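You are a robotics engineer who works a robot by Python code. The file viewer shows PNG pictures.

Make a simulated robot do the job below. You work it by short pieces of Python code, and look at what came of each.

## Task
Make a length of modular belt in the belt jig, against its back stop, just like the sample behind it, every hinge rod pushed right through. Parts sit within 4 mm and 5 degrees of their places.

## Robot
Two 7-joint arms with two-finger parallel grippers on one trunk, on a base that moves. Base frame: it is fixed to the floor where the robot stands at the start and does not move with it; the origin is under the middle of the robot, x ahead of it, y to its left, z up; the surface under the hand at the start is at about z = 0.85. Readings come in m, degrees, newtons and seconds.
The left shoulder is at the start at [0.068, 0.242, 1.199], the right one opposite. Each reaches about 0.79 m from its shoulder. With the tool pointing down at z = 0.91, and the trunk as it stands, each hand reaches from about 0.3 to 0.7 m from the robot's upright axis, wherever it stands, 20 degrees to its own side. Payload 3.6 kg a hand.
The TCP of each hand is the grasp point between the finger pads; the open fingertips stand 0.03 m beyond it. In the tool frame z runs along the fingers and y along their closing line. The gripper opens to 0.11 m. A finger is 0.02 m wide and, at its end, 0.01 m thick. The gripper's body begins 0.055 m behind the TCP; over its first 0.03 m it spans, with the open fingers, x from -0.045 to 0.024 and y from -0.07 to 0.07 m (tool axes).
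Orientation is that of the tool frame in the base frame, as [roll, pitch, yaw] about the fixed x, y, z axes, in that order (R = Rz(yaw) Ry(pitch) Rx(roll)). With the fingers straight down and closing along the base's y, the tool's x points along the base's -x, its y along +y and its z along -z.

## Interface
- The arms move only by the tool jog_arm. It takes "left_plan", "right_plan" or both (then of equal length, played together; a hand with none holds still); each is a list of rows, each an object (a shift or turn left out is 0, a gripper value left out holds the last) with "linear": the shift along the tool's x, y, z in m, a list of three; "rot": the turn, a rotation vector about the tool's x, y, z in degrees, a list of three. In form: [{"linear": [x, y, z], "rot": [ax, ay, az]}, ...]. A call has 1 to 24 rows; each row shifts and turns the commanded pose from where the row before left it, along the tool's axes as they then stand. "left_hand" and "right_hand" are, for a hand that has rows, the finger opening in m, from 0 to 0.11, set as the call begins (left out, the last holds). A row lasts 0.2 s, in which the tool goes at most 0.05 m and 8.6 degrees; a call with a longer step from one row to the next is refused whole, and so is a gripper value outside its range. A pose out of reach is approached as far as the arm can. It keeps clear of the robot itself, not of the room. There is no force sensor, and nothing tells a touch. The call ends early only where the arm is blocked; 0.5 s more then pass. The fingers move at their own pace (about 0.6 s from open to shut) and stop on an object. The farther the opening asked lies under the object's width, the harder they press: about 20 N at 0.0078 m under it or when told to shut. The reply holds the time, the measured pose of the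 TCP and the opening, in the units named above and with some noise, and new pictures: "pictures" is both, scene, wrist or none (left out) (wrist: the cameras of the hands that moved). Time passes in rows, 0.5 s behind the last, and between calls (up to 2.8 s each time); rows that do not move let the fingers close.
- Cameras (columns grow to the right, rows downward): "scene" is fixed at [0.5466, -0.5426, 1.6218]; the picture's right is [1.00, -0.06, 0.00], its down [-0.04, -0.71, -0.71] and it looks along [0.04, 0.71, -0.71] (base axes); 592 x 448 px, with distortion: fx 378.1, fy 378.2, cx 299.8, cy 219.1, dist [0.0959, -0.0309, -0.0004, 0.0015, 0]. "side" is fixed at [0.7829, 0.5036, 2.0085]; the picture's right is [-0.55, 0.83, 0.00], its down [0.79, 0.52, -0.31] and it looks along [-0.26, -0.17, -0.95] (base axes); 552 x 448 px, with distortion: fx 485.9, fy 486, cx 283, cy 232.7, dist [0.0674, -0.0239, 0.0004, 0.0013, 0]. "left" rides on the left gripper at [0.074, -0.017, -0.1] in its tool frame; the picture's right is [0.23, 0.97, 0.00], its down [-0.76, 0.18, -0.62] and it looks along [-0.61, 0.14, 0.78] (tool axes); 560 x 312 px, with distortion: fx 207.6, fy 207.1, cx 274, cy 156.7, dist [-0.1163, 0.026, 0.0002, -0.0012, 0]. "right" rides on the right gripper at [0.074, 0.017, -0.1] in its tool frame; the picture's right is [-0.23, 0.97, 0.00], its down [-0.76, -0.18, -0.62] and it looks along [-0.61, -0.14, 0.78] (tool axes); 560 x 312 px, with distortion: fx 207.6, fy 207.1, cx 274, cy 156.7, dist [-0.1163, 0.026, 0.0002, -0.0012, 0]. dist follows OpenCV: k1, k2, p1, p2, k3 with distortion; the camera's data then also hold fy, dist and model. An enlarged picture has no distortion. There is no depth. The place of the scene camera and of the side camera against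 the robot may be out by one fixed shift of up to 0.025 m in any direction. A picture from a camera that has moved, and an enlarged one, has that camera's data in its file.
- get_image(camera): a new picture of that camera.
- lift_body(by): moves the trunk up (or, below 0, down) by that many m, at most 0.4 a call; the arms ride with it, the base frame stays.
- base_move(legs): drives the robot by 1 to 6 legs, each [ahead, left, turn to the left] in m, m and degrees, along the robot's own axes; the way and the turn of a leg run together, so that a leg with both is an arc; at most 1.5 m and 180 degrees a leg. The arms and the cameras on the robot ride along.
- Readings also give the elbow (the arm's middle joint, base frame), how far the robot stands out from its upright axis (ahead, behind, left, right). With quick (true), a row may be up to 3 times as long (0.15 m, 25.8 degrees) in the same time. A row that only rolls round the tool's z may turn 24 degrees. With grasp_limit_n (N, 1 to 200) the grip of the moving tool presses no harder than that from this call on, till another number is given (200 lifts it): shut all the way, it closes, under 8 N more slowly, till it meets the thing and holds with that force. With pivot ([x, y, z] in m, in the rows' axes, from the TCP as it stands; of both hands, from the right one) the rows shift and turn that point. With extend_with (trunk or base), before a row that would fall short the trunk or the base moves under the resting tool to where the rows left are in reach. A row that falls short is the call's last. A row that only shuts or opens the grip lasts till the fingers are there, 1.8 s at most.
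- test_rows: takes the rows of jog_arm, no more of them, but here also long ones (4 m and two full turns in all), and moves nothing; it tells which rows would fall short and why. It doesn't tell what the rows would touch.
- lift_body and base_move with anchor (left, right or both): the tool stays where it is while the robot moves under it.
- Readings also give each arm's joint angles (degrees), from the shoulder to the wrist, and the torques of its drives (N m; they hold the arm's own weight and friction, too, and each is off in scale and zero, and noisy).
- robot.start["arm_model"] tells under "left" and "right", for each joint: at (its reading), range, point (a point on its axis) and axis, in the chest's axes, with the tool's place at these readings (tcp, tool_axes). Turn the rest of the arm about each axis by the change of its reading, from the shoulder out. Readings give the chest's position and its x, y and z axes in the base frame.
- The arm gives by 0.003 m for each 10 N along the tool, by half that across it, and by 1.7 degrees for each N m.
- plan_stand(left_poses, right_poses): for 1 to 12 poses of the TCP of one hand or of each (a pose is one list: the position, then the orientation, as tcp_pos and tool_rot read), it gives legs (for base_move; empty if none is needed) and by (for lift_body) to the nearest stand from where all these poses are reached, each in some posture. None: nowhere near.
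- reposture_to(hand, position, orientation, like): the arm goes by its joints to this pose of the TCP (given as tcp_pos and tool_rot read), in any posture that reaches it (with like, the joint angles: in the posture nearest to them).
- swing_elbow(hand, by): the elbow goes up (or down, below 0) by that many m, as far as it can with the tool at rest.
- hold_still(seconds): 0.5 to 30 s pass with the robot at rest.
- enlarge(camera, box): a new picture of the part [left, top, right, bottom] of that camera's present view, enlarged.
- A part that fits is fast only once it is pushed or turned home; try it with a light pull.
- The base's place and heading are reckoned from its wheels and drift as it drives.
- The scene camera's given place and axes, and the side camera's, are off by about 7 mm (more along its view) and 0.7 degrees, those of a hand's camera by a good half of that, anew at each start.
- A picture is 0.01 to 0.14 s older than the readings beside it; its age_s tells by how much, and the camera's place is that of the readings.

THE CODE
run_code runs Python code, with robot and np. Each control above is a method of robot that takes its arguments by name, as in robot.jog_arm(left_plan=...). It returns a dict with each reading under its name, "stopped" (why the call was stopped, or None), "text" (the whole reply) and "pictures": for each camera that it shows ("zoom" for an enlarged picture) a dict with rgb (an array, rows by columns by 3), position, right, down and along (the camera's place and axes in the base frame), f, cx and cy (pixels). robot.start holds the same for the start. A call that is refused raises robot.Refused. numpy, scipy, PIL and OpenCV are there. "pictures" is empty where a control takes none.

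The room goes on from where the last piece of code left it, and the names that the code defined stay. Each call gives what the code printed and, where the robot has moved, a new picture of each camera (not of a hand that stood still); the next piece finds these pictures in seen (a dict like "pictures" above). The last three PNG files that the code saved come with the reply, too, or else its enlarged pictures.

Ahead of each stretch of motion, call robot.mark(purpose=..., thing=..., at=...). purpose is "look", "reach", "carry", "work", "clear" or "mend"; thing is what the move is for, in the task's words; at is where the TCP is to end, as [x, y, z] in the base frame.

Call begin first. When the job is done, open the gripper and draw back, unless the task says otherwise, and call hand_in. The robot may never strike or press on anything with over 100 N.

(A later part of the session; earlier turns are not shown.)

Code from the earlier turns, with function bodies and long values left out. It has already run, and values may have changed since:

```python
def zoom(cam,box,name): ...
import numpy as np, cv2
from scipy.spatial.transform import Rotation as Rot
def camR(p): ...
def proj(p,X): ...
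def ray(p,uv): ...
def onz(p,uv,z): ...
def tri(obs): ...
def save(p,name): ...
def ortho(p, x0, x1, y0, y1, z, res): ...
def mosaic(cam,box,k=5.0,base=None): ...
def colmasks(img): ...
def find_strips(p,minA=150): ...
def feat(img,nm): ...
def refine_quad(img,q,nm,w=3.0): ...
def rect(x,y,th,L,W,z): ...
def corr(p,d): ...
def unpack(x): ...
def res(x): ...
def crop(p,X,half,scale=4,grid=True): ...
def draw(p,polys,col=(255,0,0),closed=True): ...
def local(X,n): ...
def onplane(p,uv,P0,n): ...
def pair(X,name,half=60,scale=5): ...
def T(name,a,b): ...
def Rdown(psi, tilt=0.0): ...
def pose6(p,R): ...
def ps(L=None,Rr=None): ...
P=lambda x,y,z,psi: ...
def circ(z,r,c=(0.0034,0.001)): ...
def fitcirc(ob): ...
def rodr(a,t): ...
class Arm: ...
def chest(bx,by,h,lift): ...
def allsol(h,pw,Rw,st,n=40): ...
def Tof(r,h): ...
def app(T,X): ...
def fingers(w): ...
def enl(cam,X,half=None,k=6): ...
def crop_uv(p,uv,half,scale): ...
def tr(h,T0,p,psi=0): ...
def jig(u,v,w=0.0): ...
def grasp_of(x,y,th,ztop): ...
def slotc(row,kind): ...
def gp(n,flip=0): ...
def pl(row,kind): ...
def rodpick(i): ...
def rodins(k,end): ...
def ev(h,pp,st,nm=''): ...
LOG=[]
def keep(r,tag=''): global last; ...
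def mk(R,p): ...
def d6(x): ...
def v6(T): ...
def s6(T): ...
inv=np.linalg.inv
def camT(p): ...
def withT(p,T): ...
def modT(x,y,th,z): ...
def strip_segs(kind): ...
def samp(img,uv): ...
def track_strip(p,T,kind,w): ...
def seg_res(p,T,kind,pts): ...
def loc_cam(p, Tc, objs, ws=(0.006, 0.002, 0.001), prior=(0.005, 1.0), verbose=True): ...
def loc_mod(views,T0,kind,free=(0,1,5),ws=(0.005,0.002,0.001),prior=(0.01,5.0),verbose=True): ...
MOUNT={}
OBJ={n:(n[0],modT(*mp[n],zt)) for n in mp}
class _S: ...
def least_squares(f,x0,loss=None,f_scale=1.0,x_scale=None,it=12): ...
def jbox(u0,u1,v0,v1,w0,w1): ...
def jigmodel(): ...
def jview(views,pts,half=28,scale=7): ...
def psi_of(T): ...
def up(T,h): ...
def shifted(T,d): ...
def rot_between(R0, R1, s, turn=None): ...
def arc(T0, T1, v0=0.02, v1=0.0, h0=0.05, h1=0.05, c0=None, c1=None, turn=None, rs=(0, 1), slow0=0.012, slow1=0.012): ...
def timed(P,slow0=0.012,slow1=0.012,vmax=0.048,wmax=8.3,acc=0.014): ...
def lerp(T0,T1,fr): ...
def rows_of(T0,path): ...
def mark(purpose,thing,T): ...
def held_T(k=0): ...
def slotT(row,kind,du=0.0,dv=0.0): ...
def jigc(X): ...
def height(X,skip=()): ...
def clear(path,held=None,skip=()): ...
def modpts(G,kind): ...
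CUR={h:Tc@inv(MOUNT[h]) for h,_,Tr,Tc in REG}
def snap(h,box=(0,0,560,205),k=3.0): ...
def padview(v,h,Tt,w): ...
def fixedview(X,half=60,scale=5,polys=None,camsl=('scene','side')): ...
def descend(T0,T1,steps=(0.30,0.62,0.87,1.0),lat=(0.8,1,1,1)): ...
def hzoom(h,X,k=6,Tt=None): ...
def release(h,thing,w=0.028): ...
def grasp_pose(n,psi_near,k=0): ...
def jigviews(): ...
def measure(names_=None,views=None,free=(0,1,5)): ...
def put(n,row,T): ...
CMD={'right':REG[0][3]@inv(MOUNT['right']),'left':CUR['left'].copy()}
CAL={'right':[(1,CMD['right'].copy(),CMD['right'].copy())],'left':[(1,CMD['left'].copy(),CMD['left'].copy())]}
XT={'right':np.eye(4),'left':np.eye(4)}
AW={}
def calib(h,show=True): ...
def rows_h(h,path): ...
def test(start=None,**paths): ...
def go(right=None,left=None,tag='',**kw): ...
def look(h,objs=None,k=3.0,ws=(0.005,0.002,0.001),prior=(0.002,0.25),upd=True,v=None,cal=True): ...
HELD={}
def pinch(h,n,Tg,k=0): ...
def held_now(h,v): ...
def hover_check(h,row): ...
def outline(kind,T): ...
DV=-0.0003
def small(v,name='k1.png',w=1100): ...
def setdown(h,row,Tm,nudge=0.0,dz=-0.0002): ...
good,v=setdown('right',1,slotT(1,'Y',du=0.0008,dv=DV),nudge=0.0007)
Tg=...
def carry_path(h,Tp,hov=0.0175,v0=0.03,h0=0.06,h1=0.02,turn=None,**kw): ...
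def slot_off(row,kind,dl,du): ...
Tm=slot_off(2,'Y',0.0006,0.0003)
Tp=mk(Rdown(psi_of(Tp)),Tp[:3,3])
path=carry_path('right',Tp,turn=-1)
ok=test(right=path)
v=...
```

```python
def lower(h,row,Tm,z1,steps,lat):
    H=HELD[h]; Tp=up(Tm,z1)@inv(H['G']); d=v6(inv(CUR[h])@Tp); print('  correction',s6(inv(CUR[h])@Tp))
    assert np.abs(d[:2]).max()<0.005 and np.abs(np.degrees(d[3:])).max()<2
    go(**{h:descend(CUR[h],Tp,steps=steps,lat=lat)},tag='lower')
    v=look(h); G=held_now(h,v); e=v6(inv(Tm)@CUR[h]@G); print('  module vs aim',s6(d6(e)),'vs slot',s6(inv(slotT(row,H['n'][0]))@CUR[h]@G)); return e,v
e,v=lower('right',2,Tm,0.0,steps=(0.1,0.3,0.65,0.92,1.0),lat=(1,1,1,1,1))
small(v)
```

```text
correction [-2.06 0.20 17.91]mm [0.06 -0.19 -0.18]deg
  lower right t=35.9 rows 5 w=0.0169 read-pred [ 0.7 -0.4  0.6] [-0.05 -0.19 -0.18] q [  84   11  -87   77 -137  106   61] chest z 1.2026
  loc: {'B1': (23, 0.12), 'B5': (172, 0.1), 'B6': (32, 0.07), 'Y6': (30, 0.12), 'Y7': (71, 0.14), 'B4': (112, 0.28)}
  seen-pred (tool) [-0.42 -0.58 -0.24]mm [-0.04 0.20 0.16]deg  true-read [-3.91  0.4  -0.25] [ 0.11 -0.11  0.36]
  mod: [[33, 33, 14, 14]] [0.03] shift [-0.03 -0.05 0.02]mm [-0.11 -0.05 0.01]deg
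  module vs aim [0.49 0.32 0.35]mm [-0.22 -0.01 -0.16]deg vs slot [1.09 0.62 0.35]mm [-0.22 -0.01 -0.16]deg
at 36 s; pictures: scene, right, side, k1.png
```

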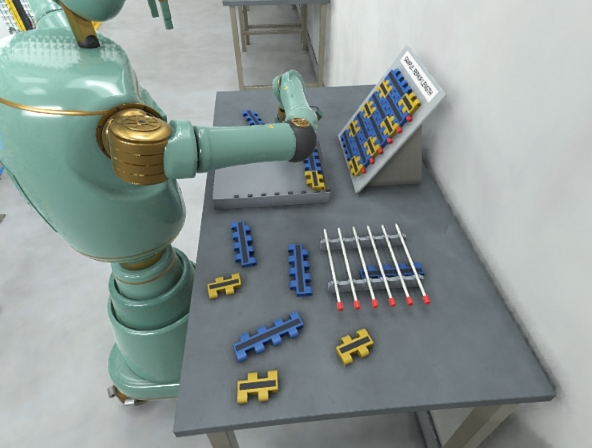

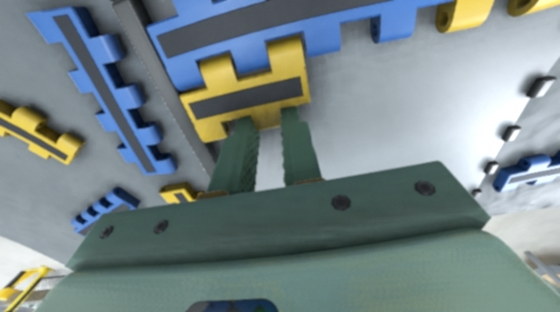

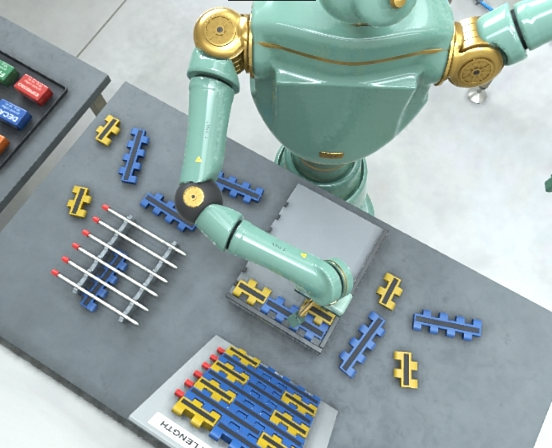

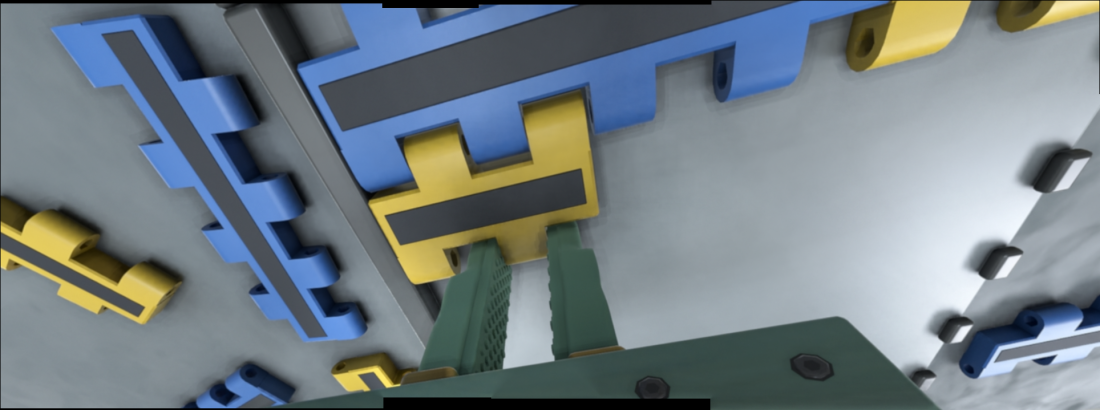

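```python
def finish(h,row,thing,nxt=None,psi=None,k=0,turn=None,h0=0.03,h1=0.08,nthing=None):
    put(HELD[h]['n'],row,CUR[h]@HELD[h]['G'])
    Tg=grasp_pose(nxt,psi,k)
    path=arc(CUR[h],up(Tg,0.024),v0=0.018,h0=h0,h1=h1,turn=turn)
    ok=test(**{h:path}); clear(path); assert ok
    release(h,thing)
    mark('reach',('blue' if nxt[0]=='B' else 'yellow')+' belt module',Tg); go(**{h:path},tag='to '+nxt)
    v=look(h); print('  to grasp',s6(inv(CUR[h])@Tg)); return Tg,v
Tg,v=finish('right',2,'yellow belt module in row 2','B2',-180)
vs=measure(); small(v,w=800)
```

```text
test {'right': 13} every row is in reach
  clearance mm [1, 16, 23, 28, 30, 30, 83, 80, 62, 53, 40, 24, 12]
  open right t=36.6 rows 1 w=0.0281 read-pred [-0.4  0.1 -0.4] [ 0. -0.  0.] q [  84   11  -87   77 -137  106   61] chest z 1.2026
  to B2 right t=39.6 rows 13 w=0.0281 read-pred [ 0.2 -0.7 -1.1] [0.01 0.59 0.17] q [  71   96  -90  136 -131   83   49] chest z 1.2025
  loc: {'B2': (172, 0.1), 'B3': (172, 0.08)}
  seen-pred (tool) [0.76 0.79 1.33]mm [0.08 -0.53 -0.24]deg  true-read [-2.02  0.23 -0.63] [ 0.18 -0.17  0.44]
  to grasp [-0.55 -0.76 22.68]mm [-0.08 0.53 0.24]deg
  mod: [[72, 72, 14, 14], [72, 72, 14, 14]] [0.16, 0.14] shift [0.00 -0.00 0.00]mm [0.00 0.00 0.00]deg
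    B4 row 1 vs slot [0.37 0.10 0.00]mm [0.00 0.00 0.05]deg
  mod: [[33, 33, 14, 14], [33, 33, 14, 14]] [0.06, 0.09] shift [0.04 -0.01 0.00]mm [0.00 0.00 0.03]deg
    Y2 row 1 vs slot [1.30 1.07 0.00]mm [0.00 0.00 0.03]deg
  mod: [[33, 33, 14, 14], [33, 33, 14, 14]] [0.09, 0.06] shift [0.09 0.14 0.00]mm [0.00 0.00 0.01]deg
    Y1 row 2 vs slot [1.18 0.76 0.00]mm [0.00 0.00 -0.15]deg
at 40 s; pictures: scene, right, side, k1.png
```

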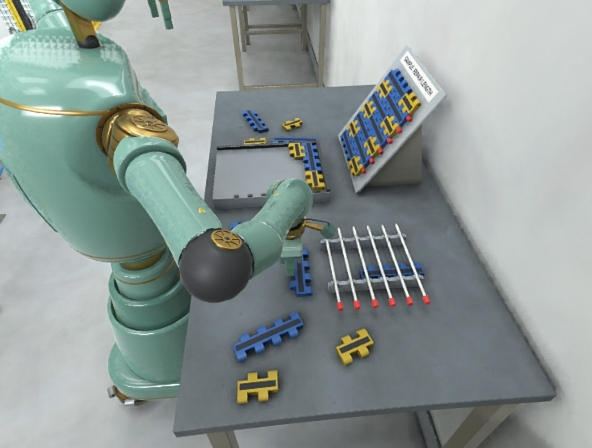

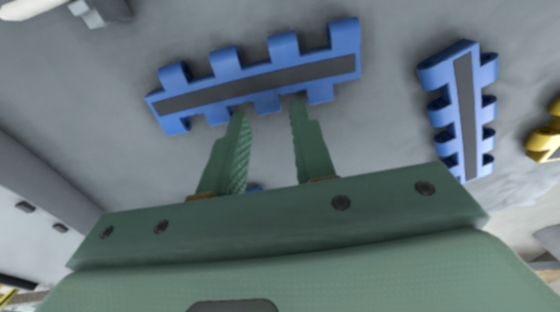

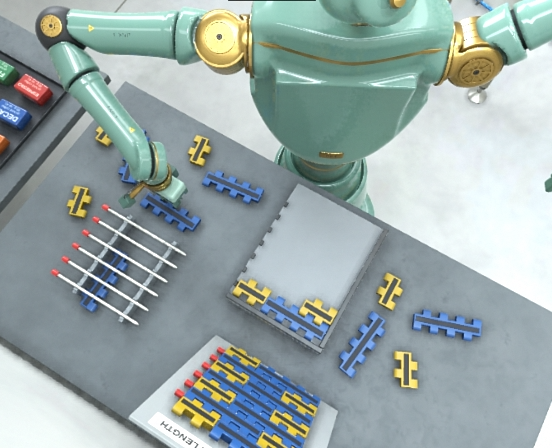

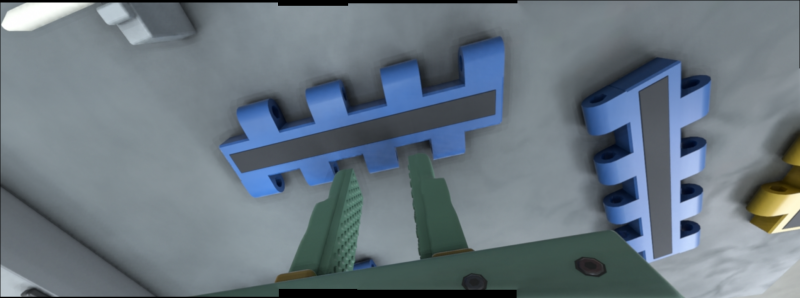

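```python
calib('right')
print(s6(inv(AW['right']@CMD['right']@XT['right'])@CUR['right']))
```

```text
X [-0.31 0.16 0.02]mm [0.04 -0.03 -0.28]deg
   1 [0.61 0.47 0.92] [-0.17 -0.29 -0.4 ] [-0.01  0.01 -0.01]
   1 [0.65 0.18 0.9 ] [-0.82 -0.19  0.09] [ 0.05  0.15 -0.09]
   1 [0.62 0.32 0.94] [0.5  0.53 0.14] [ 0.05 -0.05 -0.02]
   1 [0.62 0.32 0.92] [-0.79 -0.34 -0.33] [-0.09  0.    0.24]
   1 [0.55 0.18 0.9 ] [-0.5  -0.08  0.48] [ 0.07 -0.01 -0.23]
   1 [0.58 0.47 0.94] [0.6  0.06 0.18] [-0.02  0.05 -0.03]
   1 [0.57 0.47 0.92] [ 0.2  -0.5  -0.06] [-0.06  0.26  0.13]
   1 [0.56 0.03 0.9 ] [0.2  0.26 0.84] [ 0.02 -0.27 -0.11]
[0.20 0.26 0.84]mm [0.02 -0.27 -0.11]deg
at 40 s; pictures: none, as the robot has not moved
```

```python
lib8=r'''
def model(h): return AW[h]@CMD[h]@XT[h]
def to_model(h): calib(h,False); CUR[h]=model(h)
def pinch(h,n,Tg,k=0,lim=(0.0155,0.0195)):
    calib(h,False); CUR[h]=mk(model(h)[:3,:3],CUR[h][:3,3])
    d=v6(inv(CUR[h])@Tg); assert np.abs(d[:2]).max()<0.008 and 0.014<d[2]<0.04, d
    go(**{h:descend(CUR[h],Tg,steps=(0.3,0.68,0.92,1.0),lat=(0.9,1,1,1))},tag='down')
    r=go(**{h:[CUR[h]],h+'_hand':0.0},tag='close')
    assert lim[0]<r[h+'_width']<lim[1], 'grip width'
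    v=snap(h,box=(110,0,470,150)); G=loc_mod([withT(v,MOUNT[h])],held_T(k),n[0],free=range(6),prior=(0.005,1.0))
    assert np.abs(v6(inv(held_T(k))@G)[:3]).max()<0.0025
    HELD[h]=dict(n=n,k=k,G0=G); del OBJ[n]; held_now(h,v); return v
def carry(h,row,Tm,turn=None,move=True,**kw):
    H=HELD[h]; to_model(h); Tp=Tm@inv(H['G']); Tp=mk(Rdown(psi_of(Tp)),Tp[:3,3]); Tp=shifted(Tp,Tm[:3,3]-(Tp@H['G'])[:3,3])
    path=carry_path(h,Tp,turn=turn,**kw); ok=test(**{h:path}); clear(path,modpts(H['G'],H['n'][0])); assert ok
    if not move: return path
    mark('carry',('blue' if H['n'][0]=='B' else 'yellow')+f' belt module to row {row} of the jig',Tp); go(**{h:path},tag='carry')
    v=look(h); G=held_now(h,v); print('  module vs aim',s6(inv(Tm)@CUR[h]@G)); return v
def lower(h,row,Tm,z1,steps=(0.1,0.3,0.65,0.92,1.0),lat=(1,1,1,1,1),ff=(0,0,0),yaw=0.0):
    H=HELD[h]; now=CUR[h]@H['G']; aim=up(Tm@d6(np.r_[ff,0,0,0]),z1)
    Tp=mk(Rot.from_euler('z',yaw,degrees=True).as_matrix()@CUR[h][:3,:3],CUR[h][:3,3]); Tp=shifted(Tp,aim[:3,3]-(Tp@H['G'])[:3,3])
    d=v6(inv(CUR[h])@Tp); print('  correction',s6(d6(d))); assert np.abs(d[:2]).max()<0.005
    go(**{h:descend(CUR[h],Tp,steps=steps,lat=lat)},tag='lower')
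    v=look(h); G=held_now(h,v); e=v6(inv(Tm)@CUR[h]@G); print('  module vs aim',s6(d6(e)),'vs slot',s6(inv(slotT(row,H['n'][0]))@CUR[h]@G)); return e,v
def finish(h,row,thing,nxt=None,psi=None,k=0,turn=None,h0=0.03,h1=0.08,**kw):
    put(HELD[h]['n'],row,CUR[h]@HELD[h]['G']); to_model(h)
    Tg=grasp_pose(nxt,psi,k)
    path=arc(CUR[h],up(Tg,0.024),v0=0.018,h0=h0,h1=h1,turn=turn,**kw)
    ok=test(**{h:path}); clear(path); assert ok
    release(h,thing)
    mark('reach',('blue' if nxt[0]=='B' else 'yellow')+' belt module',Tg); go(**{h:path},tag='to '+nxt)
    v=look(h); print('  to grasp',s6(inv(CUR[h])@Tg)); return Tg,v
'''
open('lib8.py','w').write(lib8); exec(lib8)
pinch('right','B2',Tg)
Tm=slot_off(2,'B',0.00083,0.0009)
v=carry('right',2,Tm,v0=0.02,h0=0.08,h1=0.025); small(v)
```

```text
down right t=40.5 rows 4 w=0.0281 read-pred [0.6 0.3 2.4] [ 0.06 -0.34  0.03] q [  69   94  -92  135 -134   79   52] chest z 1.2026
  close right t=41.1 rows 1 w=0.0171 read-pred [-1.4 -0.4 -1. ] [ 0.  0. -0.] q [  69   94  -92  135 -134   79   52] chest z 1.2026
  mod: [[72, 72, 14, 14]] [0.04] shift [0.01 -0.67 -1.14]mm [0.42 0.06 -0.08]deg
  mod: [[72, 72, 14, 14]] [0.03] shift [-0.01 0.00 -0.01]mm [0.07 -0.02 -0.01]deg
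  test {'right': 14} every row is in reach
  clearance mm [12, 37, 59, 72, 79, 29, 30, 29, 25, 18, 7, 5, 4, 3]
  carry right t=44.1 rows 14 w=0.017 read-pred [1.4 0.3 1.5] [ 0.3  -0.09  0.05] q [  84   32  -85  104 -138  110   64] chest z 1.2024
  loc: {'B1': (98, 0.08), 'B5': (133, 0.18), 'B6': (40, 0.08), 'Y6': (52, 0.16), 'Y7': (23, 0.25), 'B4': (172, 0.2), 'Y2': (72, 0.08), 'Y1': (70, 0.17)}
  seen-pred (tool) [0.63 0.17 -0.65]mm [0.23 -0.01 -0.17]deg  true-read [-2.2   0.16 -1.6 ] [0.03 0.02 0.42]
  mod: [[72, 72, 14, 14]] [0.03] shift [0.03 -0.03 -0.03]mm [0.02 -0.03 -0.00]deg
  module vs aim [0.02 -0.63 18.16]mm [0.03 -0.19 0.17]deg
at 44 s; pictures: scene, right, side, k1.png
```

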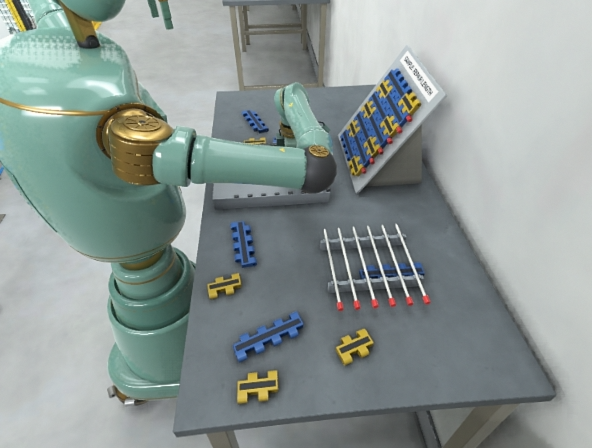

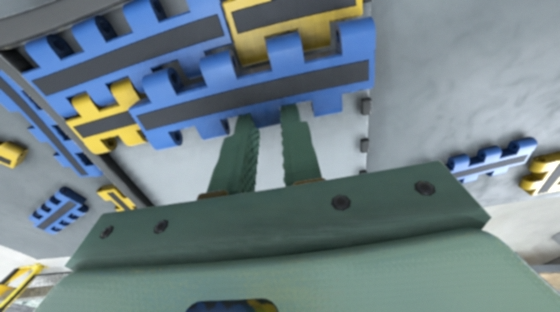

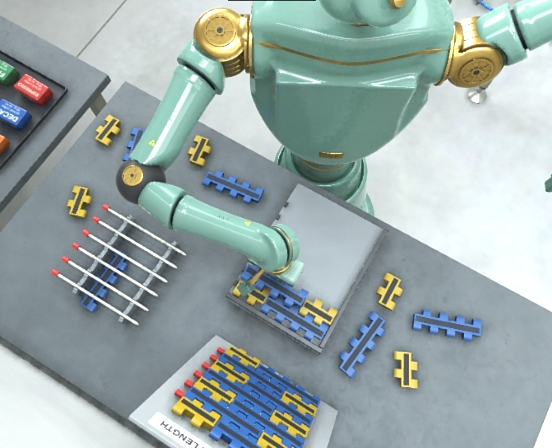

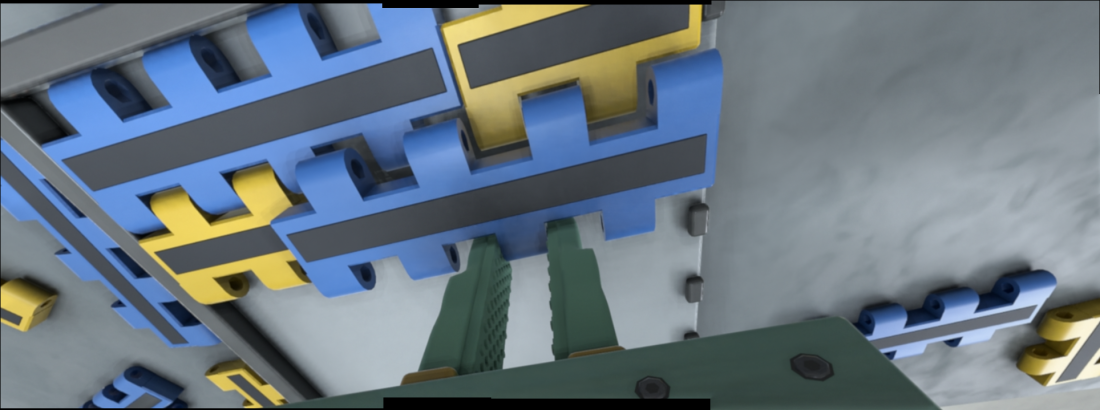

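```python
e,v=lower('right',2,Tm,0.0095,steps=(0.25,0.65,1.0),lat=(1,1,1),ff=(-0.00025,-0.0005,0))
if abs(e[2]-0.0095)<0.0013 and np.abs(np.degrees(e[3:])).max()<0.8:
    e,v=lower('right',2,slot_off(2,'B',0.0007,0.0005),-0.0002,steps=(0.45,0.85,1.0),lat=(1,1,1))
small(v,w=900)
```

```text
correction [-0.13 0.30 8.66]mm [-0.00 -0.00 0.00]deg
  lower right t=45.0 rows 3 w=0.017 read-pred [-0.6 -0.  -2. ] [0. 0. 0.] q [  83   32  -85  104 -138  109   64] chest z 1.2024
  loc: {'B1': (56, 0.12), 'B5': (121, 0.2), 'B6': (16, 0.21), 'Y6': (42, 0.31), 'B4': (172, 0.16), 'Y2': (68, 0.11), 'Y1': (78, 0.13)}
  seen-pred (tool) [-0.86 0.04 0.86]mm [-0.03 -0.02 0.01]deg  true-read [-2.48  0.11 -0.42] [-0.    0.04  0.41]
  mod: [[72, 72, 14, 14]] [0.04] shift [0.02 -0.03 -0.04]mm [0.01 -0.04 -0.01]deg
  module vs aim [-0.31 0.36 8.62]mm [0.05 -0.17 0.16]deg vs slot [0.52 1.26 8.62]mm [0.05 -0.17 0.16]deg
  correction [0.77 -0.15 8.82]mm [-0.00 0.00 -0.00]deg
  lower right t=46.1 rows 3 w=0.017 read-pred [ 1.4 -0.1  0.7] [-0.1 -0.   0.1] q [  82   32  -86  103 -139  108   64] chest z 1.2025
  loc: {'B1': (69, 0.1), 'B5': (112, 0.21), 'Y6': (27, 1.23), 'B4': (172, 0.77), 'Y2': (70, 3.29), 'Y1': (94, 0.3)}
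  seen-pred (tool) [-0.13 0.06 -0.12]mm [-0.00 0.16 0.19]deg  true-read [-4.05  0.16 -1.02] [ 0.1  -0.12  0.12]
  mod: [[72, 72, 14, 14]] [0.04] shift [0.03 -0.03 -0.03]mm [0.01 0.01 -0.00]deg
  module vs aim [-0.13 0.04 -0.01]mm [-0.11 -0.12 -0.03]deg vs slot [0.57 0.54 -0.01]mm [-0.11 -0.12 -0.03]deg
at 46 s; pictures: scene, right, side, k1.png
```

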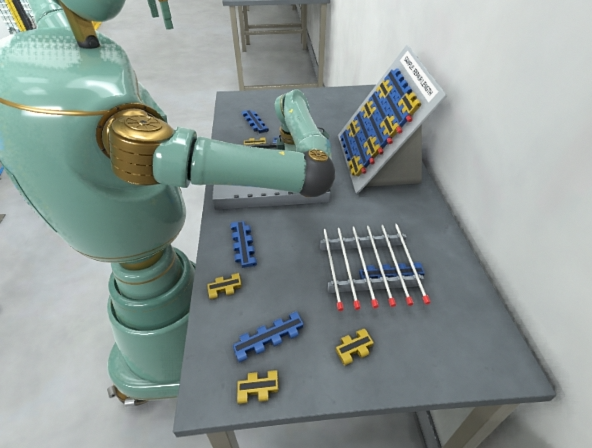

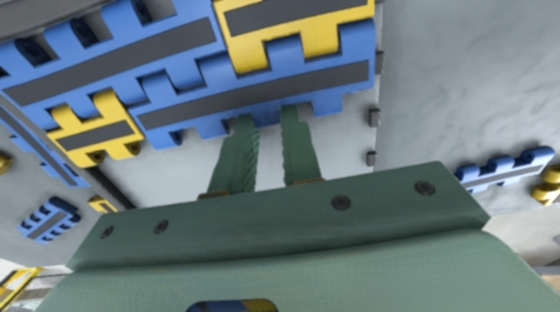

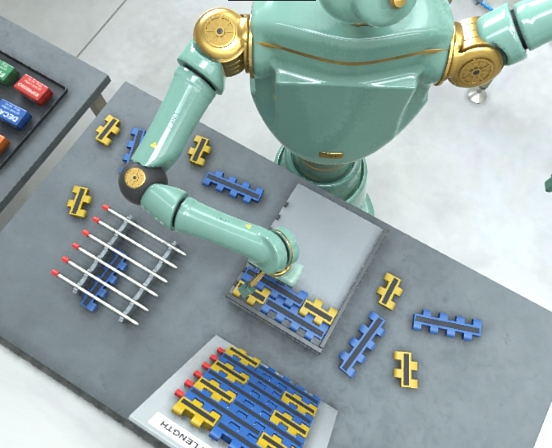

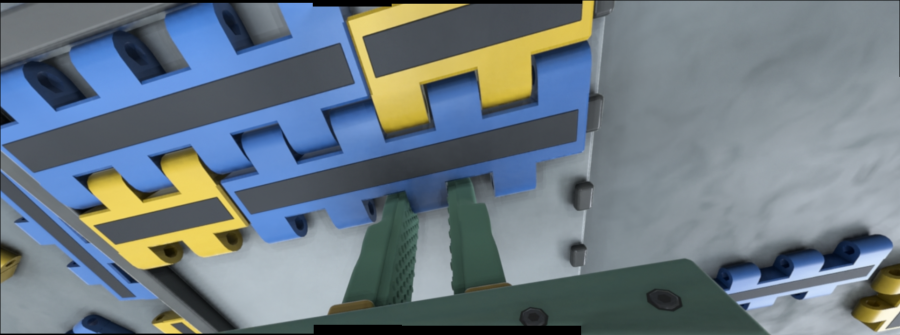

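```python
CAL['right'].pop()
v=look('right',objs={n:OBJ[n] for n in OBJ if n!='Y2'},v=v,ws=(0.002,0.001))
G=held_now('right',v); print('B2 vs slot',s6(inv(slotT(2,'B'))@CUR['right']@G))
measure(views=[v])
X=jig(0.0446,0.2,0.0135); z=hzoom('right',X,k=4); small(z,w=700)
```

```text
loc: {'B1': (69, 0.09), 'B5': (111, 0.17), 'Y6': (28, 0.33), 'B4': (172, 0.14), 'Y1': (94, 0.11)}
  seen-pred (tool) [0.51 0.25 -0.25]mm [-0.02 -0.14 -0.21]deg  true-read [-3.53 -0.06 -0.77] [0.07 0.02 0.33]
  mod: [[72, 72, 14, 14]] [0.04] shift [0.03 -0.03 -0.03]mm [0.01 0.01 -0.00]deg
B2 vs slot [0.41 0.11 0.18]mm [0.03 -0.10 0.19]deg
  mod: [[72, 72, 14, 14]] [0.14] shift [0.01 -0.00 0.00]mm [0.00 0.00 -0.01]deg
    B4 row 1 vs slot [0.38 0.10 0.00]mm [0.00 0.00 0.03]deg
  mod: [[33, 16, 14, 5]] [0.04] shift [-0.07 -0.99 0.00]mm [0.00 0.00 0.13]deg
    Y2 row 1 vs slot [1.24 0.08 0.00]mm [0.00 0.00 0.16]deg
  mod: [[33, 33, 14, 14]] [0.12] shift [0.07 -0.00 0.00]mm [0.00 0.00 0.01]deg
    Y1 row 2 vs slot [1.25 0.76 0.00]mm [0.00 0.00 -0.15]deg
at 46 s; pictures: k1.png
```

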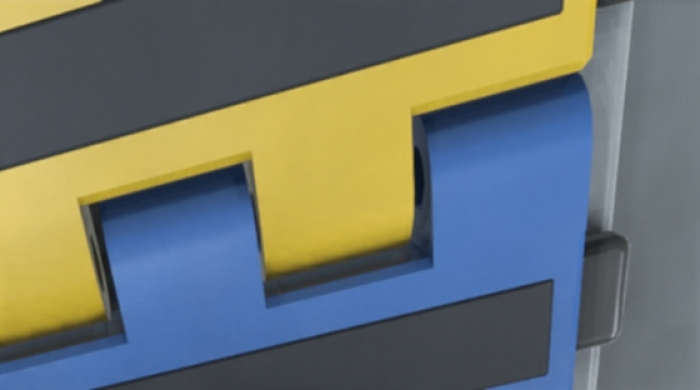

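```python
Tg,v=finish('right',2,'blue belt module in row 2','B3',-70,turn=1,h0=0.04,h1=0.09)
vs=measure(); small(v,w=700)
```

```text
test {'right': 17} every row is in reach
  clearance mm [2, 13, 21, 28, 33, 89, 91, 92, 91, 89, 86, 80, 59, 48, 35, 21, 12]
  open right t=46.6 rows 1 w=0.0282 read-pred [-0.1  0.9 -1.1] [ 0. -0.  0.] q [  82   32  -86  103 -139  108   64] chest z 1.2024
  to B3 right t=50.5 rows 17 w=0.0282 read-pred [-4.9 -1.2  1.6] [-0.15 -0.09 -0.07] q [  83  128 -106  128 -121   73 -102] chest z 1.2027
  loc: {'B3': (172, 0.15), 'Y4': (49, 0.09), 'Y5': (94, 0.17)}
  seen-pred (tool) [-0.71 -0.63 -0.33]mm [-0.13 0.02 -0.16]deg  true-read [ 0.45 -0.19 -0.07] [ 0.03 -0.02  0.41]
  to grasp [0.70 0.58 24.33]mm [0.13 -0.02 0.16]deg
  mod: [[72, 72, 14, 14], [72, 72, 14, 14]] [0.16, 0.13] shift [-0.00 -0.00 0.00]mm [0.00 0.00 0.01]deg
    B4 row 1 vs slot [0.37 0.10 0.00]mm [0.00 0.00 0.04]deg
  mod: [[33, 33, 14, 14], [33, 33, 14, 14]] [0.07, 0.09] shift [0.06 -0.04 0.00]mm [0.00 0.00 0.01]deg
    Y2 row 1 vs slot [1.30 0.04 0.00]mm [0.00 0.00 0.17]deg
  mod: [[33, 33, 14, 14], [33, 33, 14, 14]] [0.08, 0.06] shift [-0.07 0.00 0.00]mm [0.00 0.00 -0.01]deg
    Y1 row 2 vs slot [1.18 0.76 0.00]mm [0.00 0.00 -0.15]deg
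  mod: [[72, 72, 14, 14], [72, 72, 14, 14]] [0.17, 0.11] shift [0.25 0.22 0.00]mm [0.00 0.00 -0.00]deg
    B2 row 2 vs slot [0.66 0.34 0.00]mm [0.00 0.00 0.19]deg
at 50 s; pictures: scene, right, side, k1.png
```

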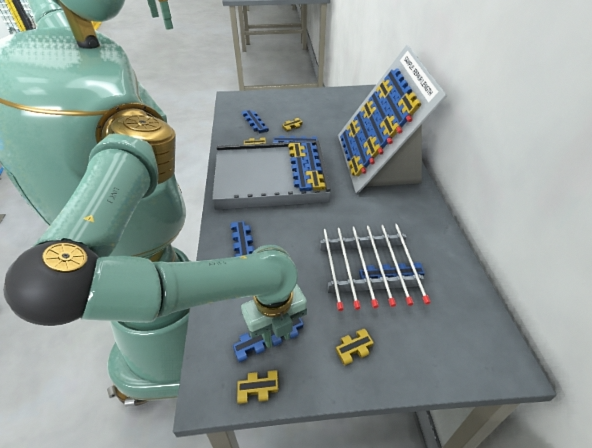

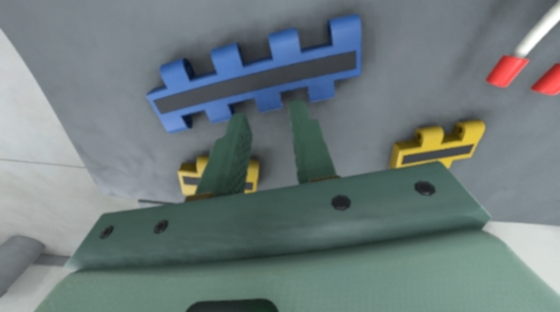

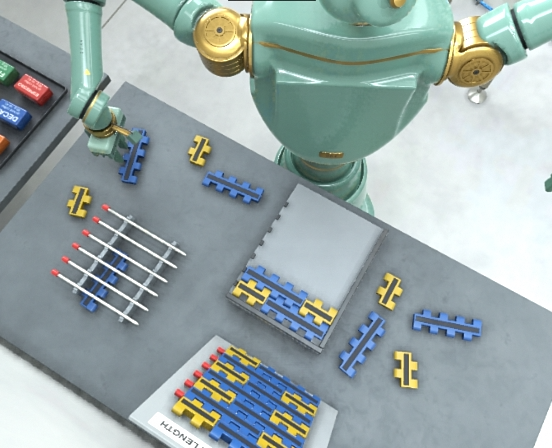

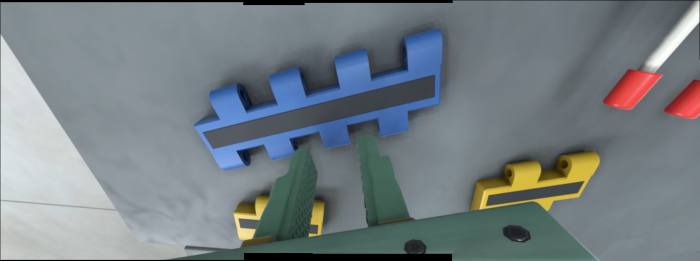

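```python
pinch('right','B3',Tg)
Tm=slot_off(3,'B',0.0007,0.0013)
v=carry('right',3,Tm,v0=0.015,turn=-1,c0=[0.06,0.05,0.10],c1=[0.04,-0.08,0.03]); small(v,w=800)
```

```text
down right t=51.7 rows 4 w=0.0282 read-pred [2.9 0.5 1.5] [ 0.04 -0.1  -0.19] q [  84  125 -112  126 -123   69  -98] chest z 1.2027
  close right t=52.2 rows 1 w=0.017 read-pred [ 0.3  0.1 -0.4] [-0.  0. -0.] q [  84  125 -112  126 -123   68  -98] chest z 1.2027
  mod: [[72, 72, 14, 14]] [0.05] shift [0.08 0.07 0.36]mm [0.78 -0.03 0.17]deg
  mod: [[72, 72, 14, 14]] [0.05] shift [-0.03 0.01 -0.02]mm [0.10 -0.04 -0.02]deg
  test {'right': 20} every row is in reach
  clearance mm [13, 32, 50, 64, 74, 41, 46, 49, 50, 37, 36, 34, 31, 26, 20, 15, 7, 5, 4, 3]
  carry right t=56.5 rows 20 w=0.0175 read-pred [-0.6 -0.2 -0.6] [ 0.16  0.2  -0.06] q [  84   18  -86   95 -138  111   69] chest z 1.2013
  loc: {'B1': (92, 0.04), 'B5': (138, 0.06), 'B6': (132, 0.05), 'Y6': (94, 0.24), 'Y7': (33, 0.23), 'Y1': (94, 0.07), 'B2': (78, 0.23)}
  seen-pred (tool) [0.78 -0.00 -0.32]mm [0.20 0.04 0.01]deg  true-read [-2.73  0.4  -0.72] [ 0.1  -0.03  0.5 ]
  mod: [[72, 72, 14, 14]] [0.04] shift [0.04 -0.12 -0.02]mm [-0.09 -0.02 0.02]deg
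  module vs aim [0.13 -0.92 17.86]mm [-0.13 -0.25 0.02]deg
at 57 s; pictures: scene, right, side, k1.png
```

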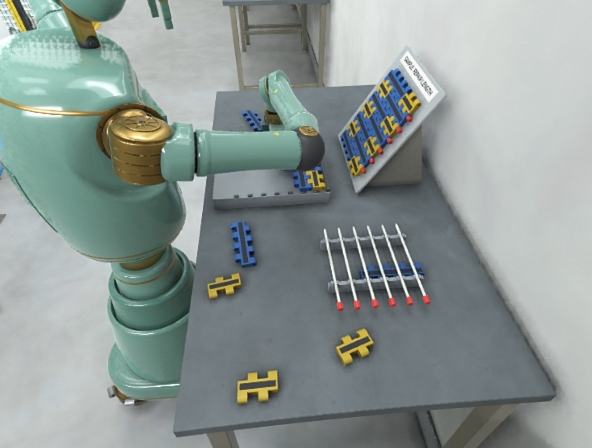

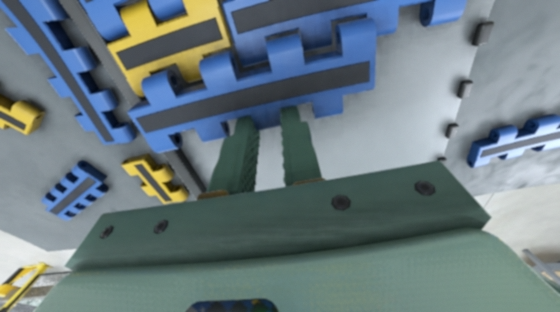

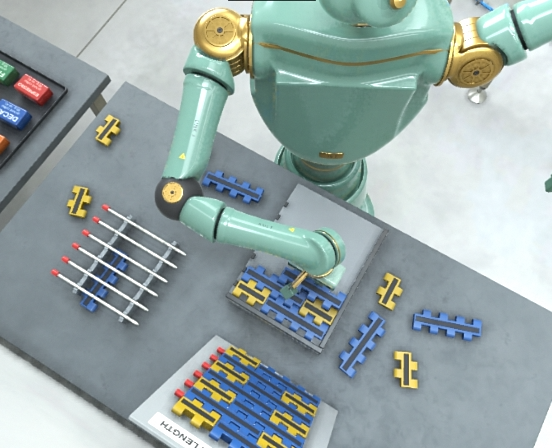

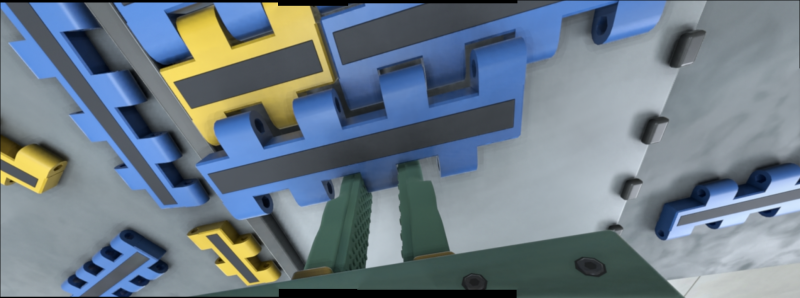

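```python
def seat(h,row,Tin,Tfin,ff=(-0.0001,-0.0005,0),z1=0.008):
    e,v=lower(h,row,Tin,z1,steps=(0.25,0.65,1.0),lat=(1,1,1),ff=ff)
    assert abs(e[2]-z1)<0.0015 and np.abs(np.degrees(e[3:])).max()<0.9, 'entry'
    H=HELD[h]; Tp=shifted(CUR[h],up(Tfin,-0.0002)[:3,3]-(CUR[h]@H['G'])[:3,3]); print('  correction',s6(inv(CUR[h])@Tp))
    go(**{h:descend(CUR[h],Tp,steps=(0.5,0.9,1.0),lat=(0.1,0.5,1))},tag='home')
    v=look(h,objs={n:OBJ[n] for n in OBJ},ws=(0.002,0.001),cal=False); G=held_now(h,v); e=v6(inv(slotT(row,H['n'][0]))@CUR[h]@G); print('  module vs slot',s6(d6(e)))
    assert abs(e[2])<0.0012 and np.abs(np.degrees(e[3:])).max()<1.0 and np.abs(e[:2]).max()<0.002, 'seat'
    return v
v=seat('right',3,Tm,slot_off(3,'B',0.0003,0.0))
Tg,v=finish('right',3,'blue belt module in row 3','Y5',-70,turn=1,h0=0.05,h1=0.12)
vs=measure(); small(v,w=700)
```

```text
correction [-0.43 0.27 9.86]mm [-0.00 -0.00 -0.00]deg
  lower right t=57.4 rows 3 w=0.0175 read-pred [-1.3  0.1  0.6] [0.1 0.  0.1] q [  83   18  -86   95 -139  110   70] chest z 1.2013
  loc: {'B1': (71, 0.07), 'B5': (132, 0.04), 'B6': (110, 0.05), 'Y6': (78, 0.21), 'Y7': (25, 0.27), 'Y1': (94, 0.09), 'B2': (73, 0.24)}
  seen-pred (tool) [-0.45 0.32 -0.44]mm [0.04 0.02 -0.04]deg  true-read [-1.88  0.02 -0.84] [ 0.04 -0.05  0.44]
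  mod: [[72, 72, 14, 14]] [0.03] shift [0.05 -0.12 -0.02]mm [-0.09 -0.01 0.02]deg
  module vs aim [-0.38 -0.05 8.45]mm [-0.14 -0.28 0.07]deg vs slot [0.32 1.25 8.45]mm [-0.14 -0.28 0.07]deg
  correction [1.24 0.05 8.65]mm [0.00 0.00 -0.00]deg
  home right t=58.5 rows 3 w=0.0175 read-pred [ 0.2  0.4 -0.1] [-0.2  -0.01 -0.1 ] q [  83   18  -87   94 -139  109   69] chest z 1.2014
  loc: {'B1': (28, 0.17), 'B5': (125, 0.05), 'B6': (84, 0.05), 'Y6': (68, 0.16), 'Y7': (17, 0.34), 'Y1': (94, 0.08), 'B2': (74, 0.24)}
  seen-pred (tool) [-0.51 -0.03 -0.48]mm [-0.16 0.02 0.01]deg  true-read [-2.53 -0.34 -0.21] [ 0.08 -0.07  0.53]
  mod: [[72, 72, 14, 14]] [0.05] shift [0.03 -0.10 -0.03]mm [-0.22 0.14 -0.06]deg
  module vs slot [0.26 0.52 0.25]mm [-0.29 0.03 -0.03]deg
  test {'right': 18} every row is in reach
  clearance mm [0, 13, 24, 34, 40, 45, 102, 104, 65, 65, 64, 61, 55, 47, 60, 43, 24, 12]
  open right t=59.0 rows 1 w=0.0283 read-pred [ 0.9  0.2 -0.1] [-0.11  0.2   0.  ] q [  82   18  -87   94 -139  109   69] chest z 1.2013
  to Y5 right t=63.0 rows 18 w=0.0283 read-pred [ 0.1 -1.1  0.2] [ 0.11 -0.25  0.08] q [  87  102 -100   88 -111   82 -118] chest z 1.1955
  loc: {'Y4': (70, 0.1), 'Y5': (94, 0.03)}
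  seen-pred (tool) [-1.18 0.18 -0.43]mm [-0.04 -0.12 -0.02]deg  true-read [-0.34  0.09 -0.97] [-0.22 -0.02  0.45]
  to grasp [1.22 -0.20 24.43]mm [0.04 0.12 0.02]deg
  mod: [[72, 72, 14, 14], [72, 72, 14, 14]] [0.16, 0.14] shift [-0.00 0.00 0.00]mm [0.00 0.00 0.00]deg
    B4 row 1 vs slot [0.37 0.10 0.00]mm [0.00 0.00 0.05]deg
  mod: [[33, 33, 14, 14], [33, 33, 14, 14]] [0.07, 0.09] shift [0.00 0.00 0.00]mm [0.00 0.00 0.00]deg
    Y2 row 1 vs slot [1.30 0.04 0.00]mm [0.00 0.00 0.17]deg
  mod: [[33, 33, 14, 14], [33, 33, 14, 14]] [0.08, 0.06] shift [-0.00 0.00 0.00]mm [0.00 0.00 -0.00]deg
    Y1 row 2 vs slot [1.18 0.76 0.00]mm [0.00 0.00 -0.16]deg
  mod: [[72, 72, 14, 14], [72, 72, 14, 14]] [0.17, 0.11] shift [-0.00 0.00 0.00]mm [0.00 0.00 0.00]deg
    B2 row 2 vs slot [0.66 0.34 0.00]mm [0.00 0.00 0.19]deg
  mod: [[72, 72, 14, 14], [72, 72, 14, 14]] [0.17, 0.12] shift [0.11 -0.17 0.00]mm [0.00 0.00 -0.06]deg
    B3 row 3 vs slot [0.37 0.34 0.00]mm [0.00 0.00 -0.09]deg
at 63 s; pictures: scene, right, side, k1.png
```

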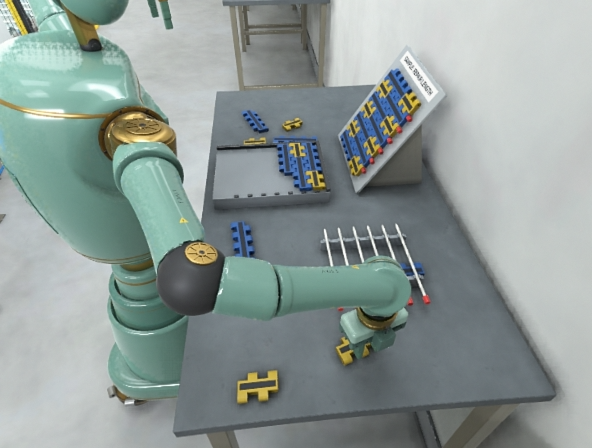

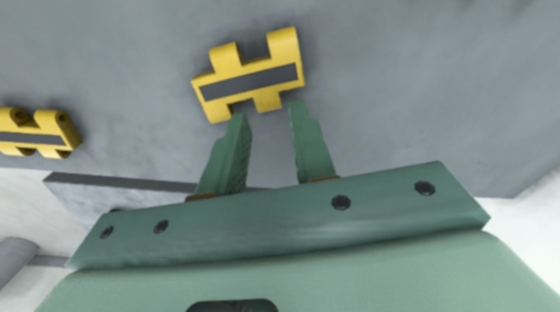

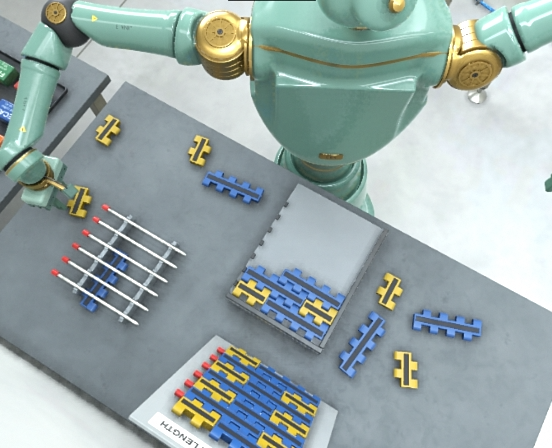

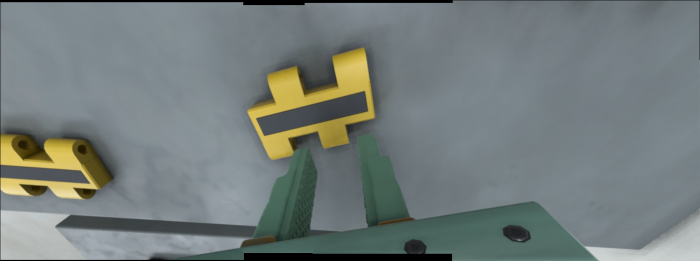

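```python
pinch('right','Y5',Tg)
Tm=slot_off(3,'Y',0.0003,0.0013)
v=carry('right',3,Tm,v0=0.02,turn=-1,c0=[0.0,0.0,0.09],c1=[0.01,-0.06,0.03])
v=seat('right',3,Tm,slot_off(3,'Y',0.0003,0.0)); small(v,w=700)
```

```text
down right t=64.2 rows 4 w=0.0283 read-pred [1.3 0.9 0.3] [-0.12 -0.05 -0.1 ] q [  86  100 -103   87 -108   76 -116] chest z 1.1955
  close right t=64.8 rows 1 w=0.017 read-pred [-0.8  0.7 -0.2] [-0.  0.  0.] q [  86  100 -103   87 -108   76 -116] chest z 1.1955
  mod: [[33, 33, 14, 14]] [0.03] shift [0.02 -0.09 0.35]mm [0.05 0.01 -0.09]deg
  mod: [[33, 33, 14, 14]] [0.03] shift [-0.00 0.00 -0.01]mm [0.02 -0.01 -0.01]deg
  test {'right': 20} every row is in reach
  clearance mm [13, 33, 50, 24, 34, 40, 45, 48, 49, 50, 49, 87, 30, 26, 20, 15, 7, 5, 4, 3]
  carry right t=69.1 rows 20 w=0.017 read-pred [-0.6 -1.5  0.1] [0.34 0.3  0.07] q [  88   39  -91  118 -134  105   74] chest z 1.1998
  loc: {'B1': (127, 0.05), 'B5': (60, 0.3), 'B6': (87, 0.15), 'Y3': (13, 0.09), 'Y6': (60, 0.08), 'B4': (32, 0.04), 'Y1': (78, 0.11), 'B2': (172, 0.15), 'B3': (153, 0.09)}
  seen-pred (tool) [0.83 -0.24 -0.20]mm [0.17 -0.16 -0.07]deg  true-read [-1.99  0.77 -0.74] [-0.02 -0.04  0.52]
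  mod: [[33, 33, 14, 14]] [0.03] shift [-0.01 -0.14 -0.06]mm [-0.07 -0.05 0.00]deg
  module vs aim [0.31 -0.91 17.61]mm [0.09 -0.21 0.07]deg
  correction [-0.39 0.44 9.61]mm [-0.00 -0.00 0.00]deg
  lower right t=70.2 rows 3 w=0.017 read-pred [-0.1  1.5  0.4] [ 0.  -0.1  0.1] q [  86   39  -92  117 -134  104   75] chest z 1.1998
  loc: {'B1': (97, 0.08), 'B5': (47, 0.32), 'B6': (64, 0.21), 'Y6': (37, 0.13), 'B4': (22, 0.1), 'Y1': (61, 0.09), 'B2': (171, 0.16), 'B3': (172, 0.1)}
  seen-pred (tool) [-0.21 0.10 0.15]mm [0.04 0.02 -0.05]deg  true-read [-2.09 -0.87 -1.31] [0.02 0.03 0.48]
  mod: [[33, 33, 14, 14]] [0.03] shift [-0.02 -0.14 -0.06]mm [-0.08 -0.05 -0.00]deg
  module vs aim [-0.17 -0.28 7.87]mm [0.06 -0.26 0.13]deg vs slot [0.13 1.02 7.87]mm [0.06 -0.26 0.13]deg
  correction [1.04 -0.14 8.07]mm [0.00 0.00 -0.00]deg
  home right t=70.9 rows 3 w=0.017 read-pred [-0.9 -0.  -0.5] [-0.1 -0.   0. ] q [  86   38  -92  117 -135  103   75] chest z 1.1998
  loc: {'B1': (96, 0.09), 'B5': (29, 0.29), 'B6': (42, 0.26), 'Y6': (24, 0.09), 'B4': (16, 0.27), 'Y1': (49, 0.07), 'B2': (172, 0.14), 'B3': (172, 0.1)}
  seen-pred (tool) [-0.56 -0.07 -0.37]mm [-0.06 -0.03 0.02]deg  true-read [-1.74 -0.81 -0.41] [0.05 0.07 0.45]
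  mod: [[33, 33, 14, 14]] [0.03] shift [-0.03 -0.13 -0.06]mm [-0.12 -0.06 -0.05]deg
  module vs slot [0.33 0.57 0.14]mm [0.04 -0.21 0.05]deg
at 71 s; pictures: scene, right, side, k1.png
```

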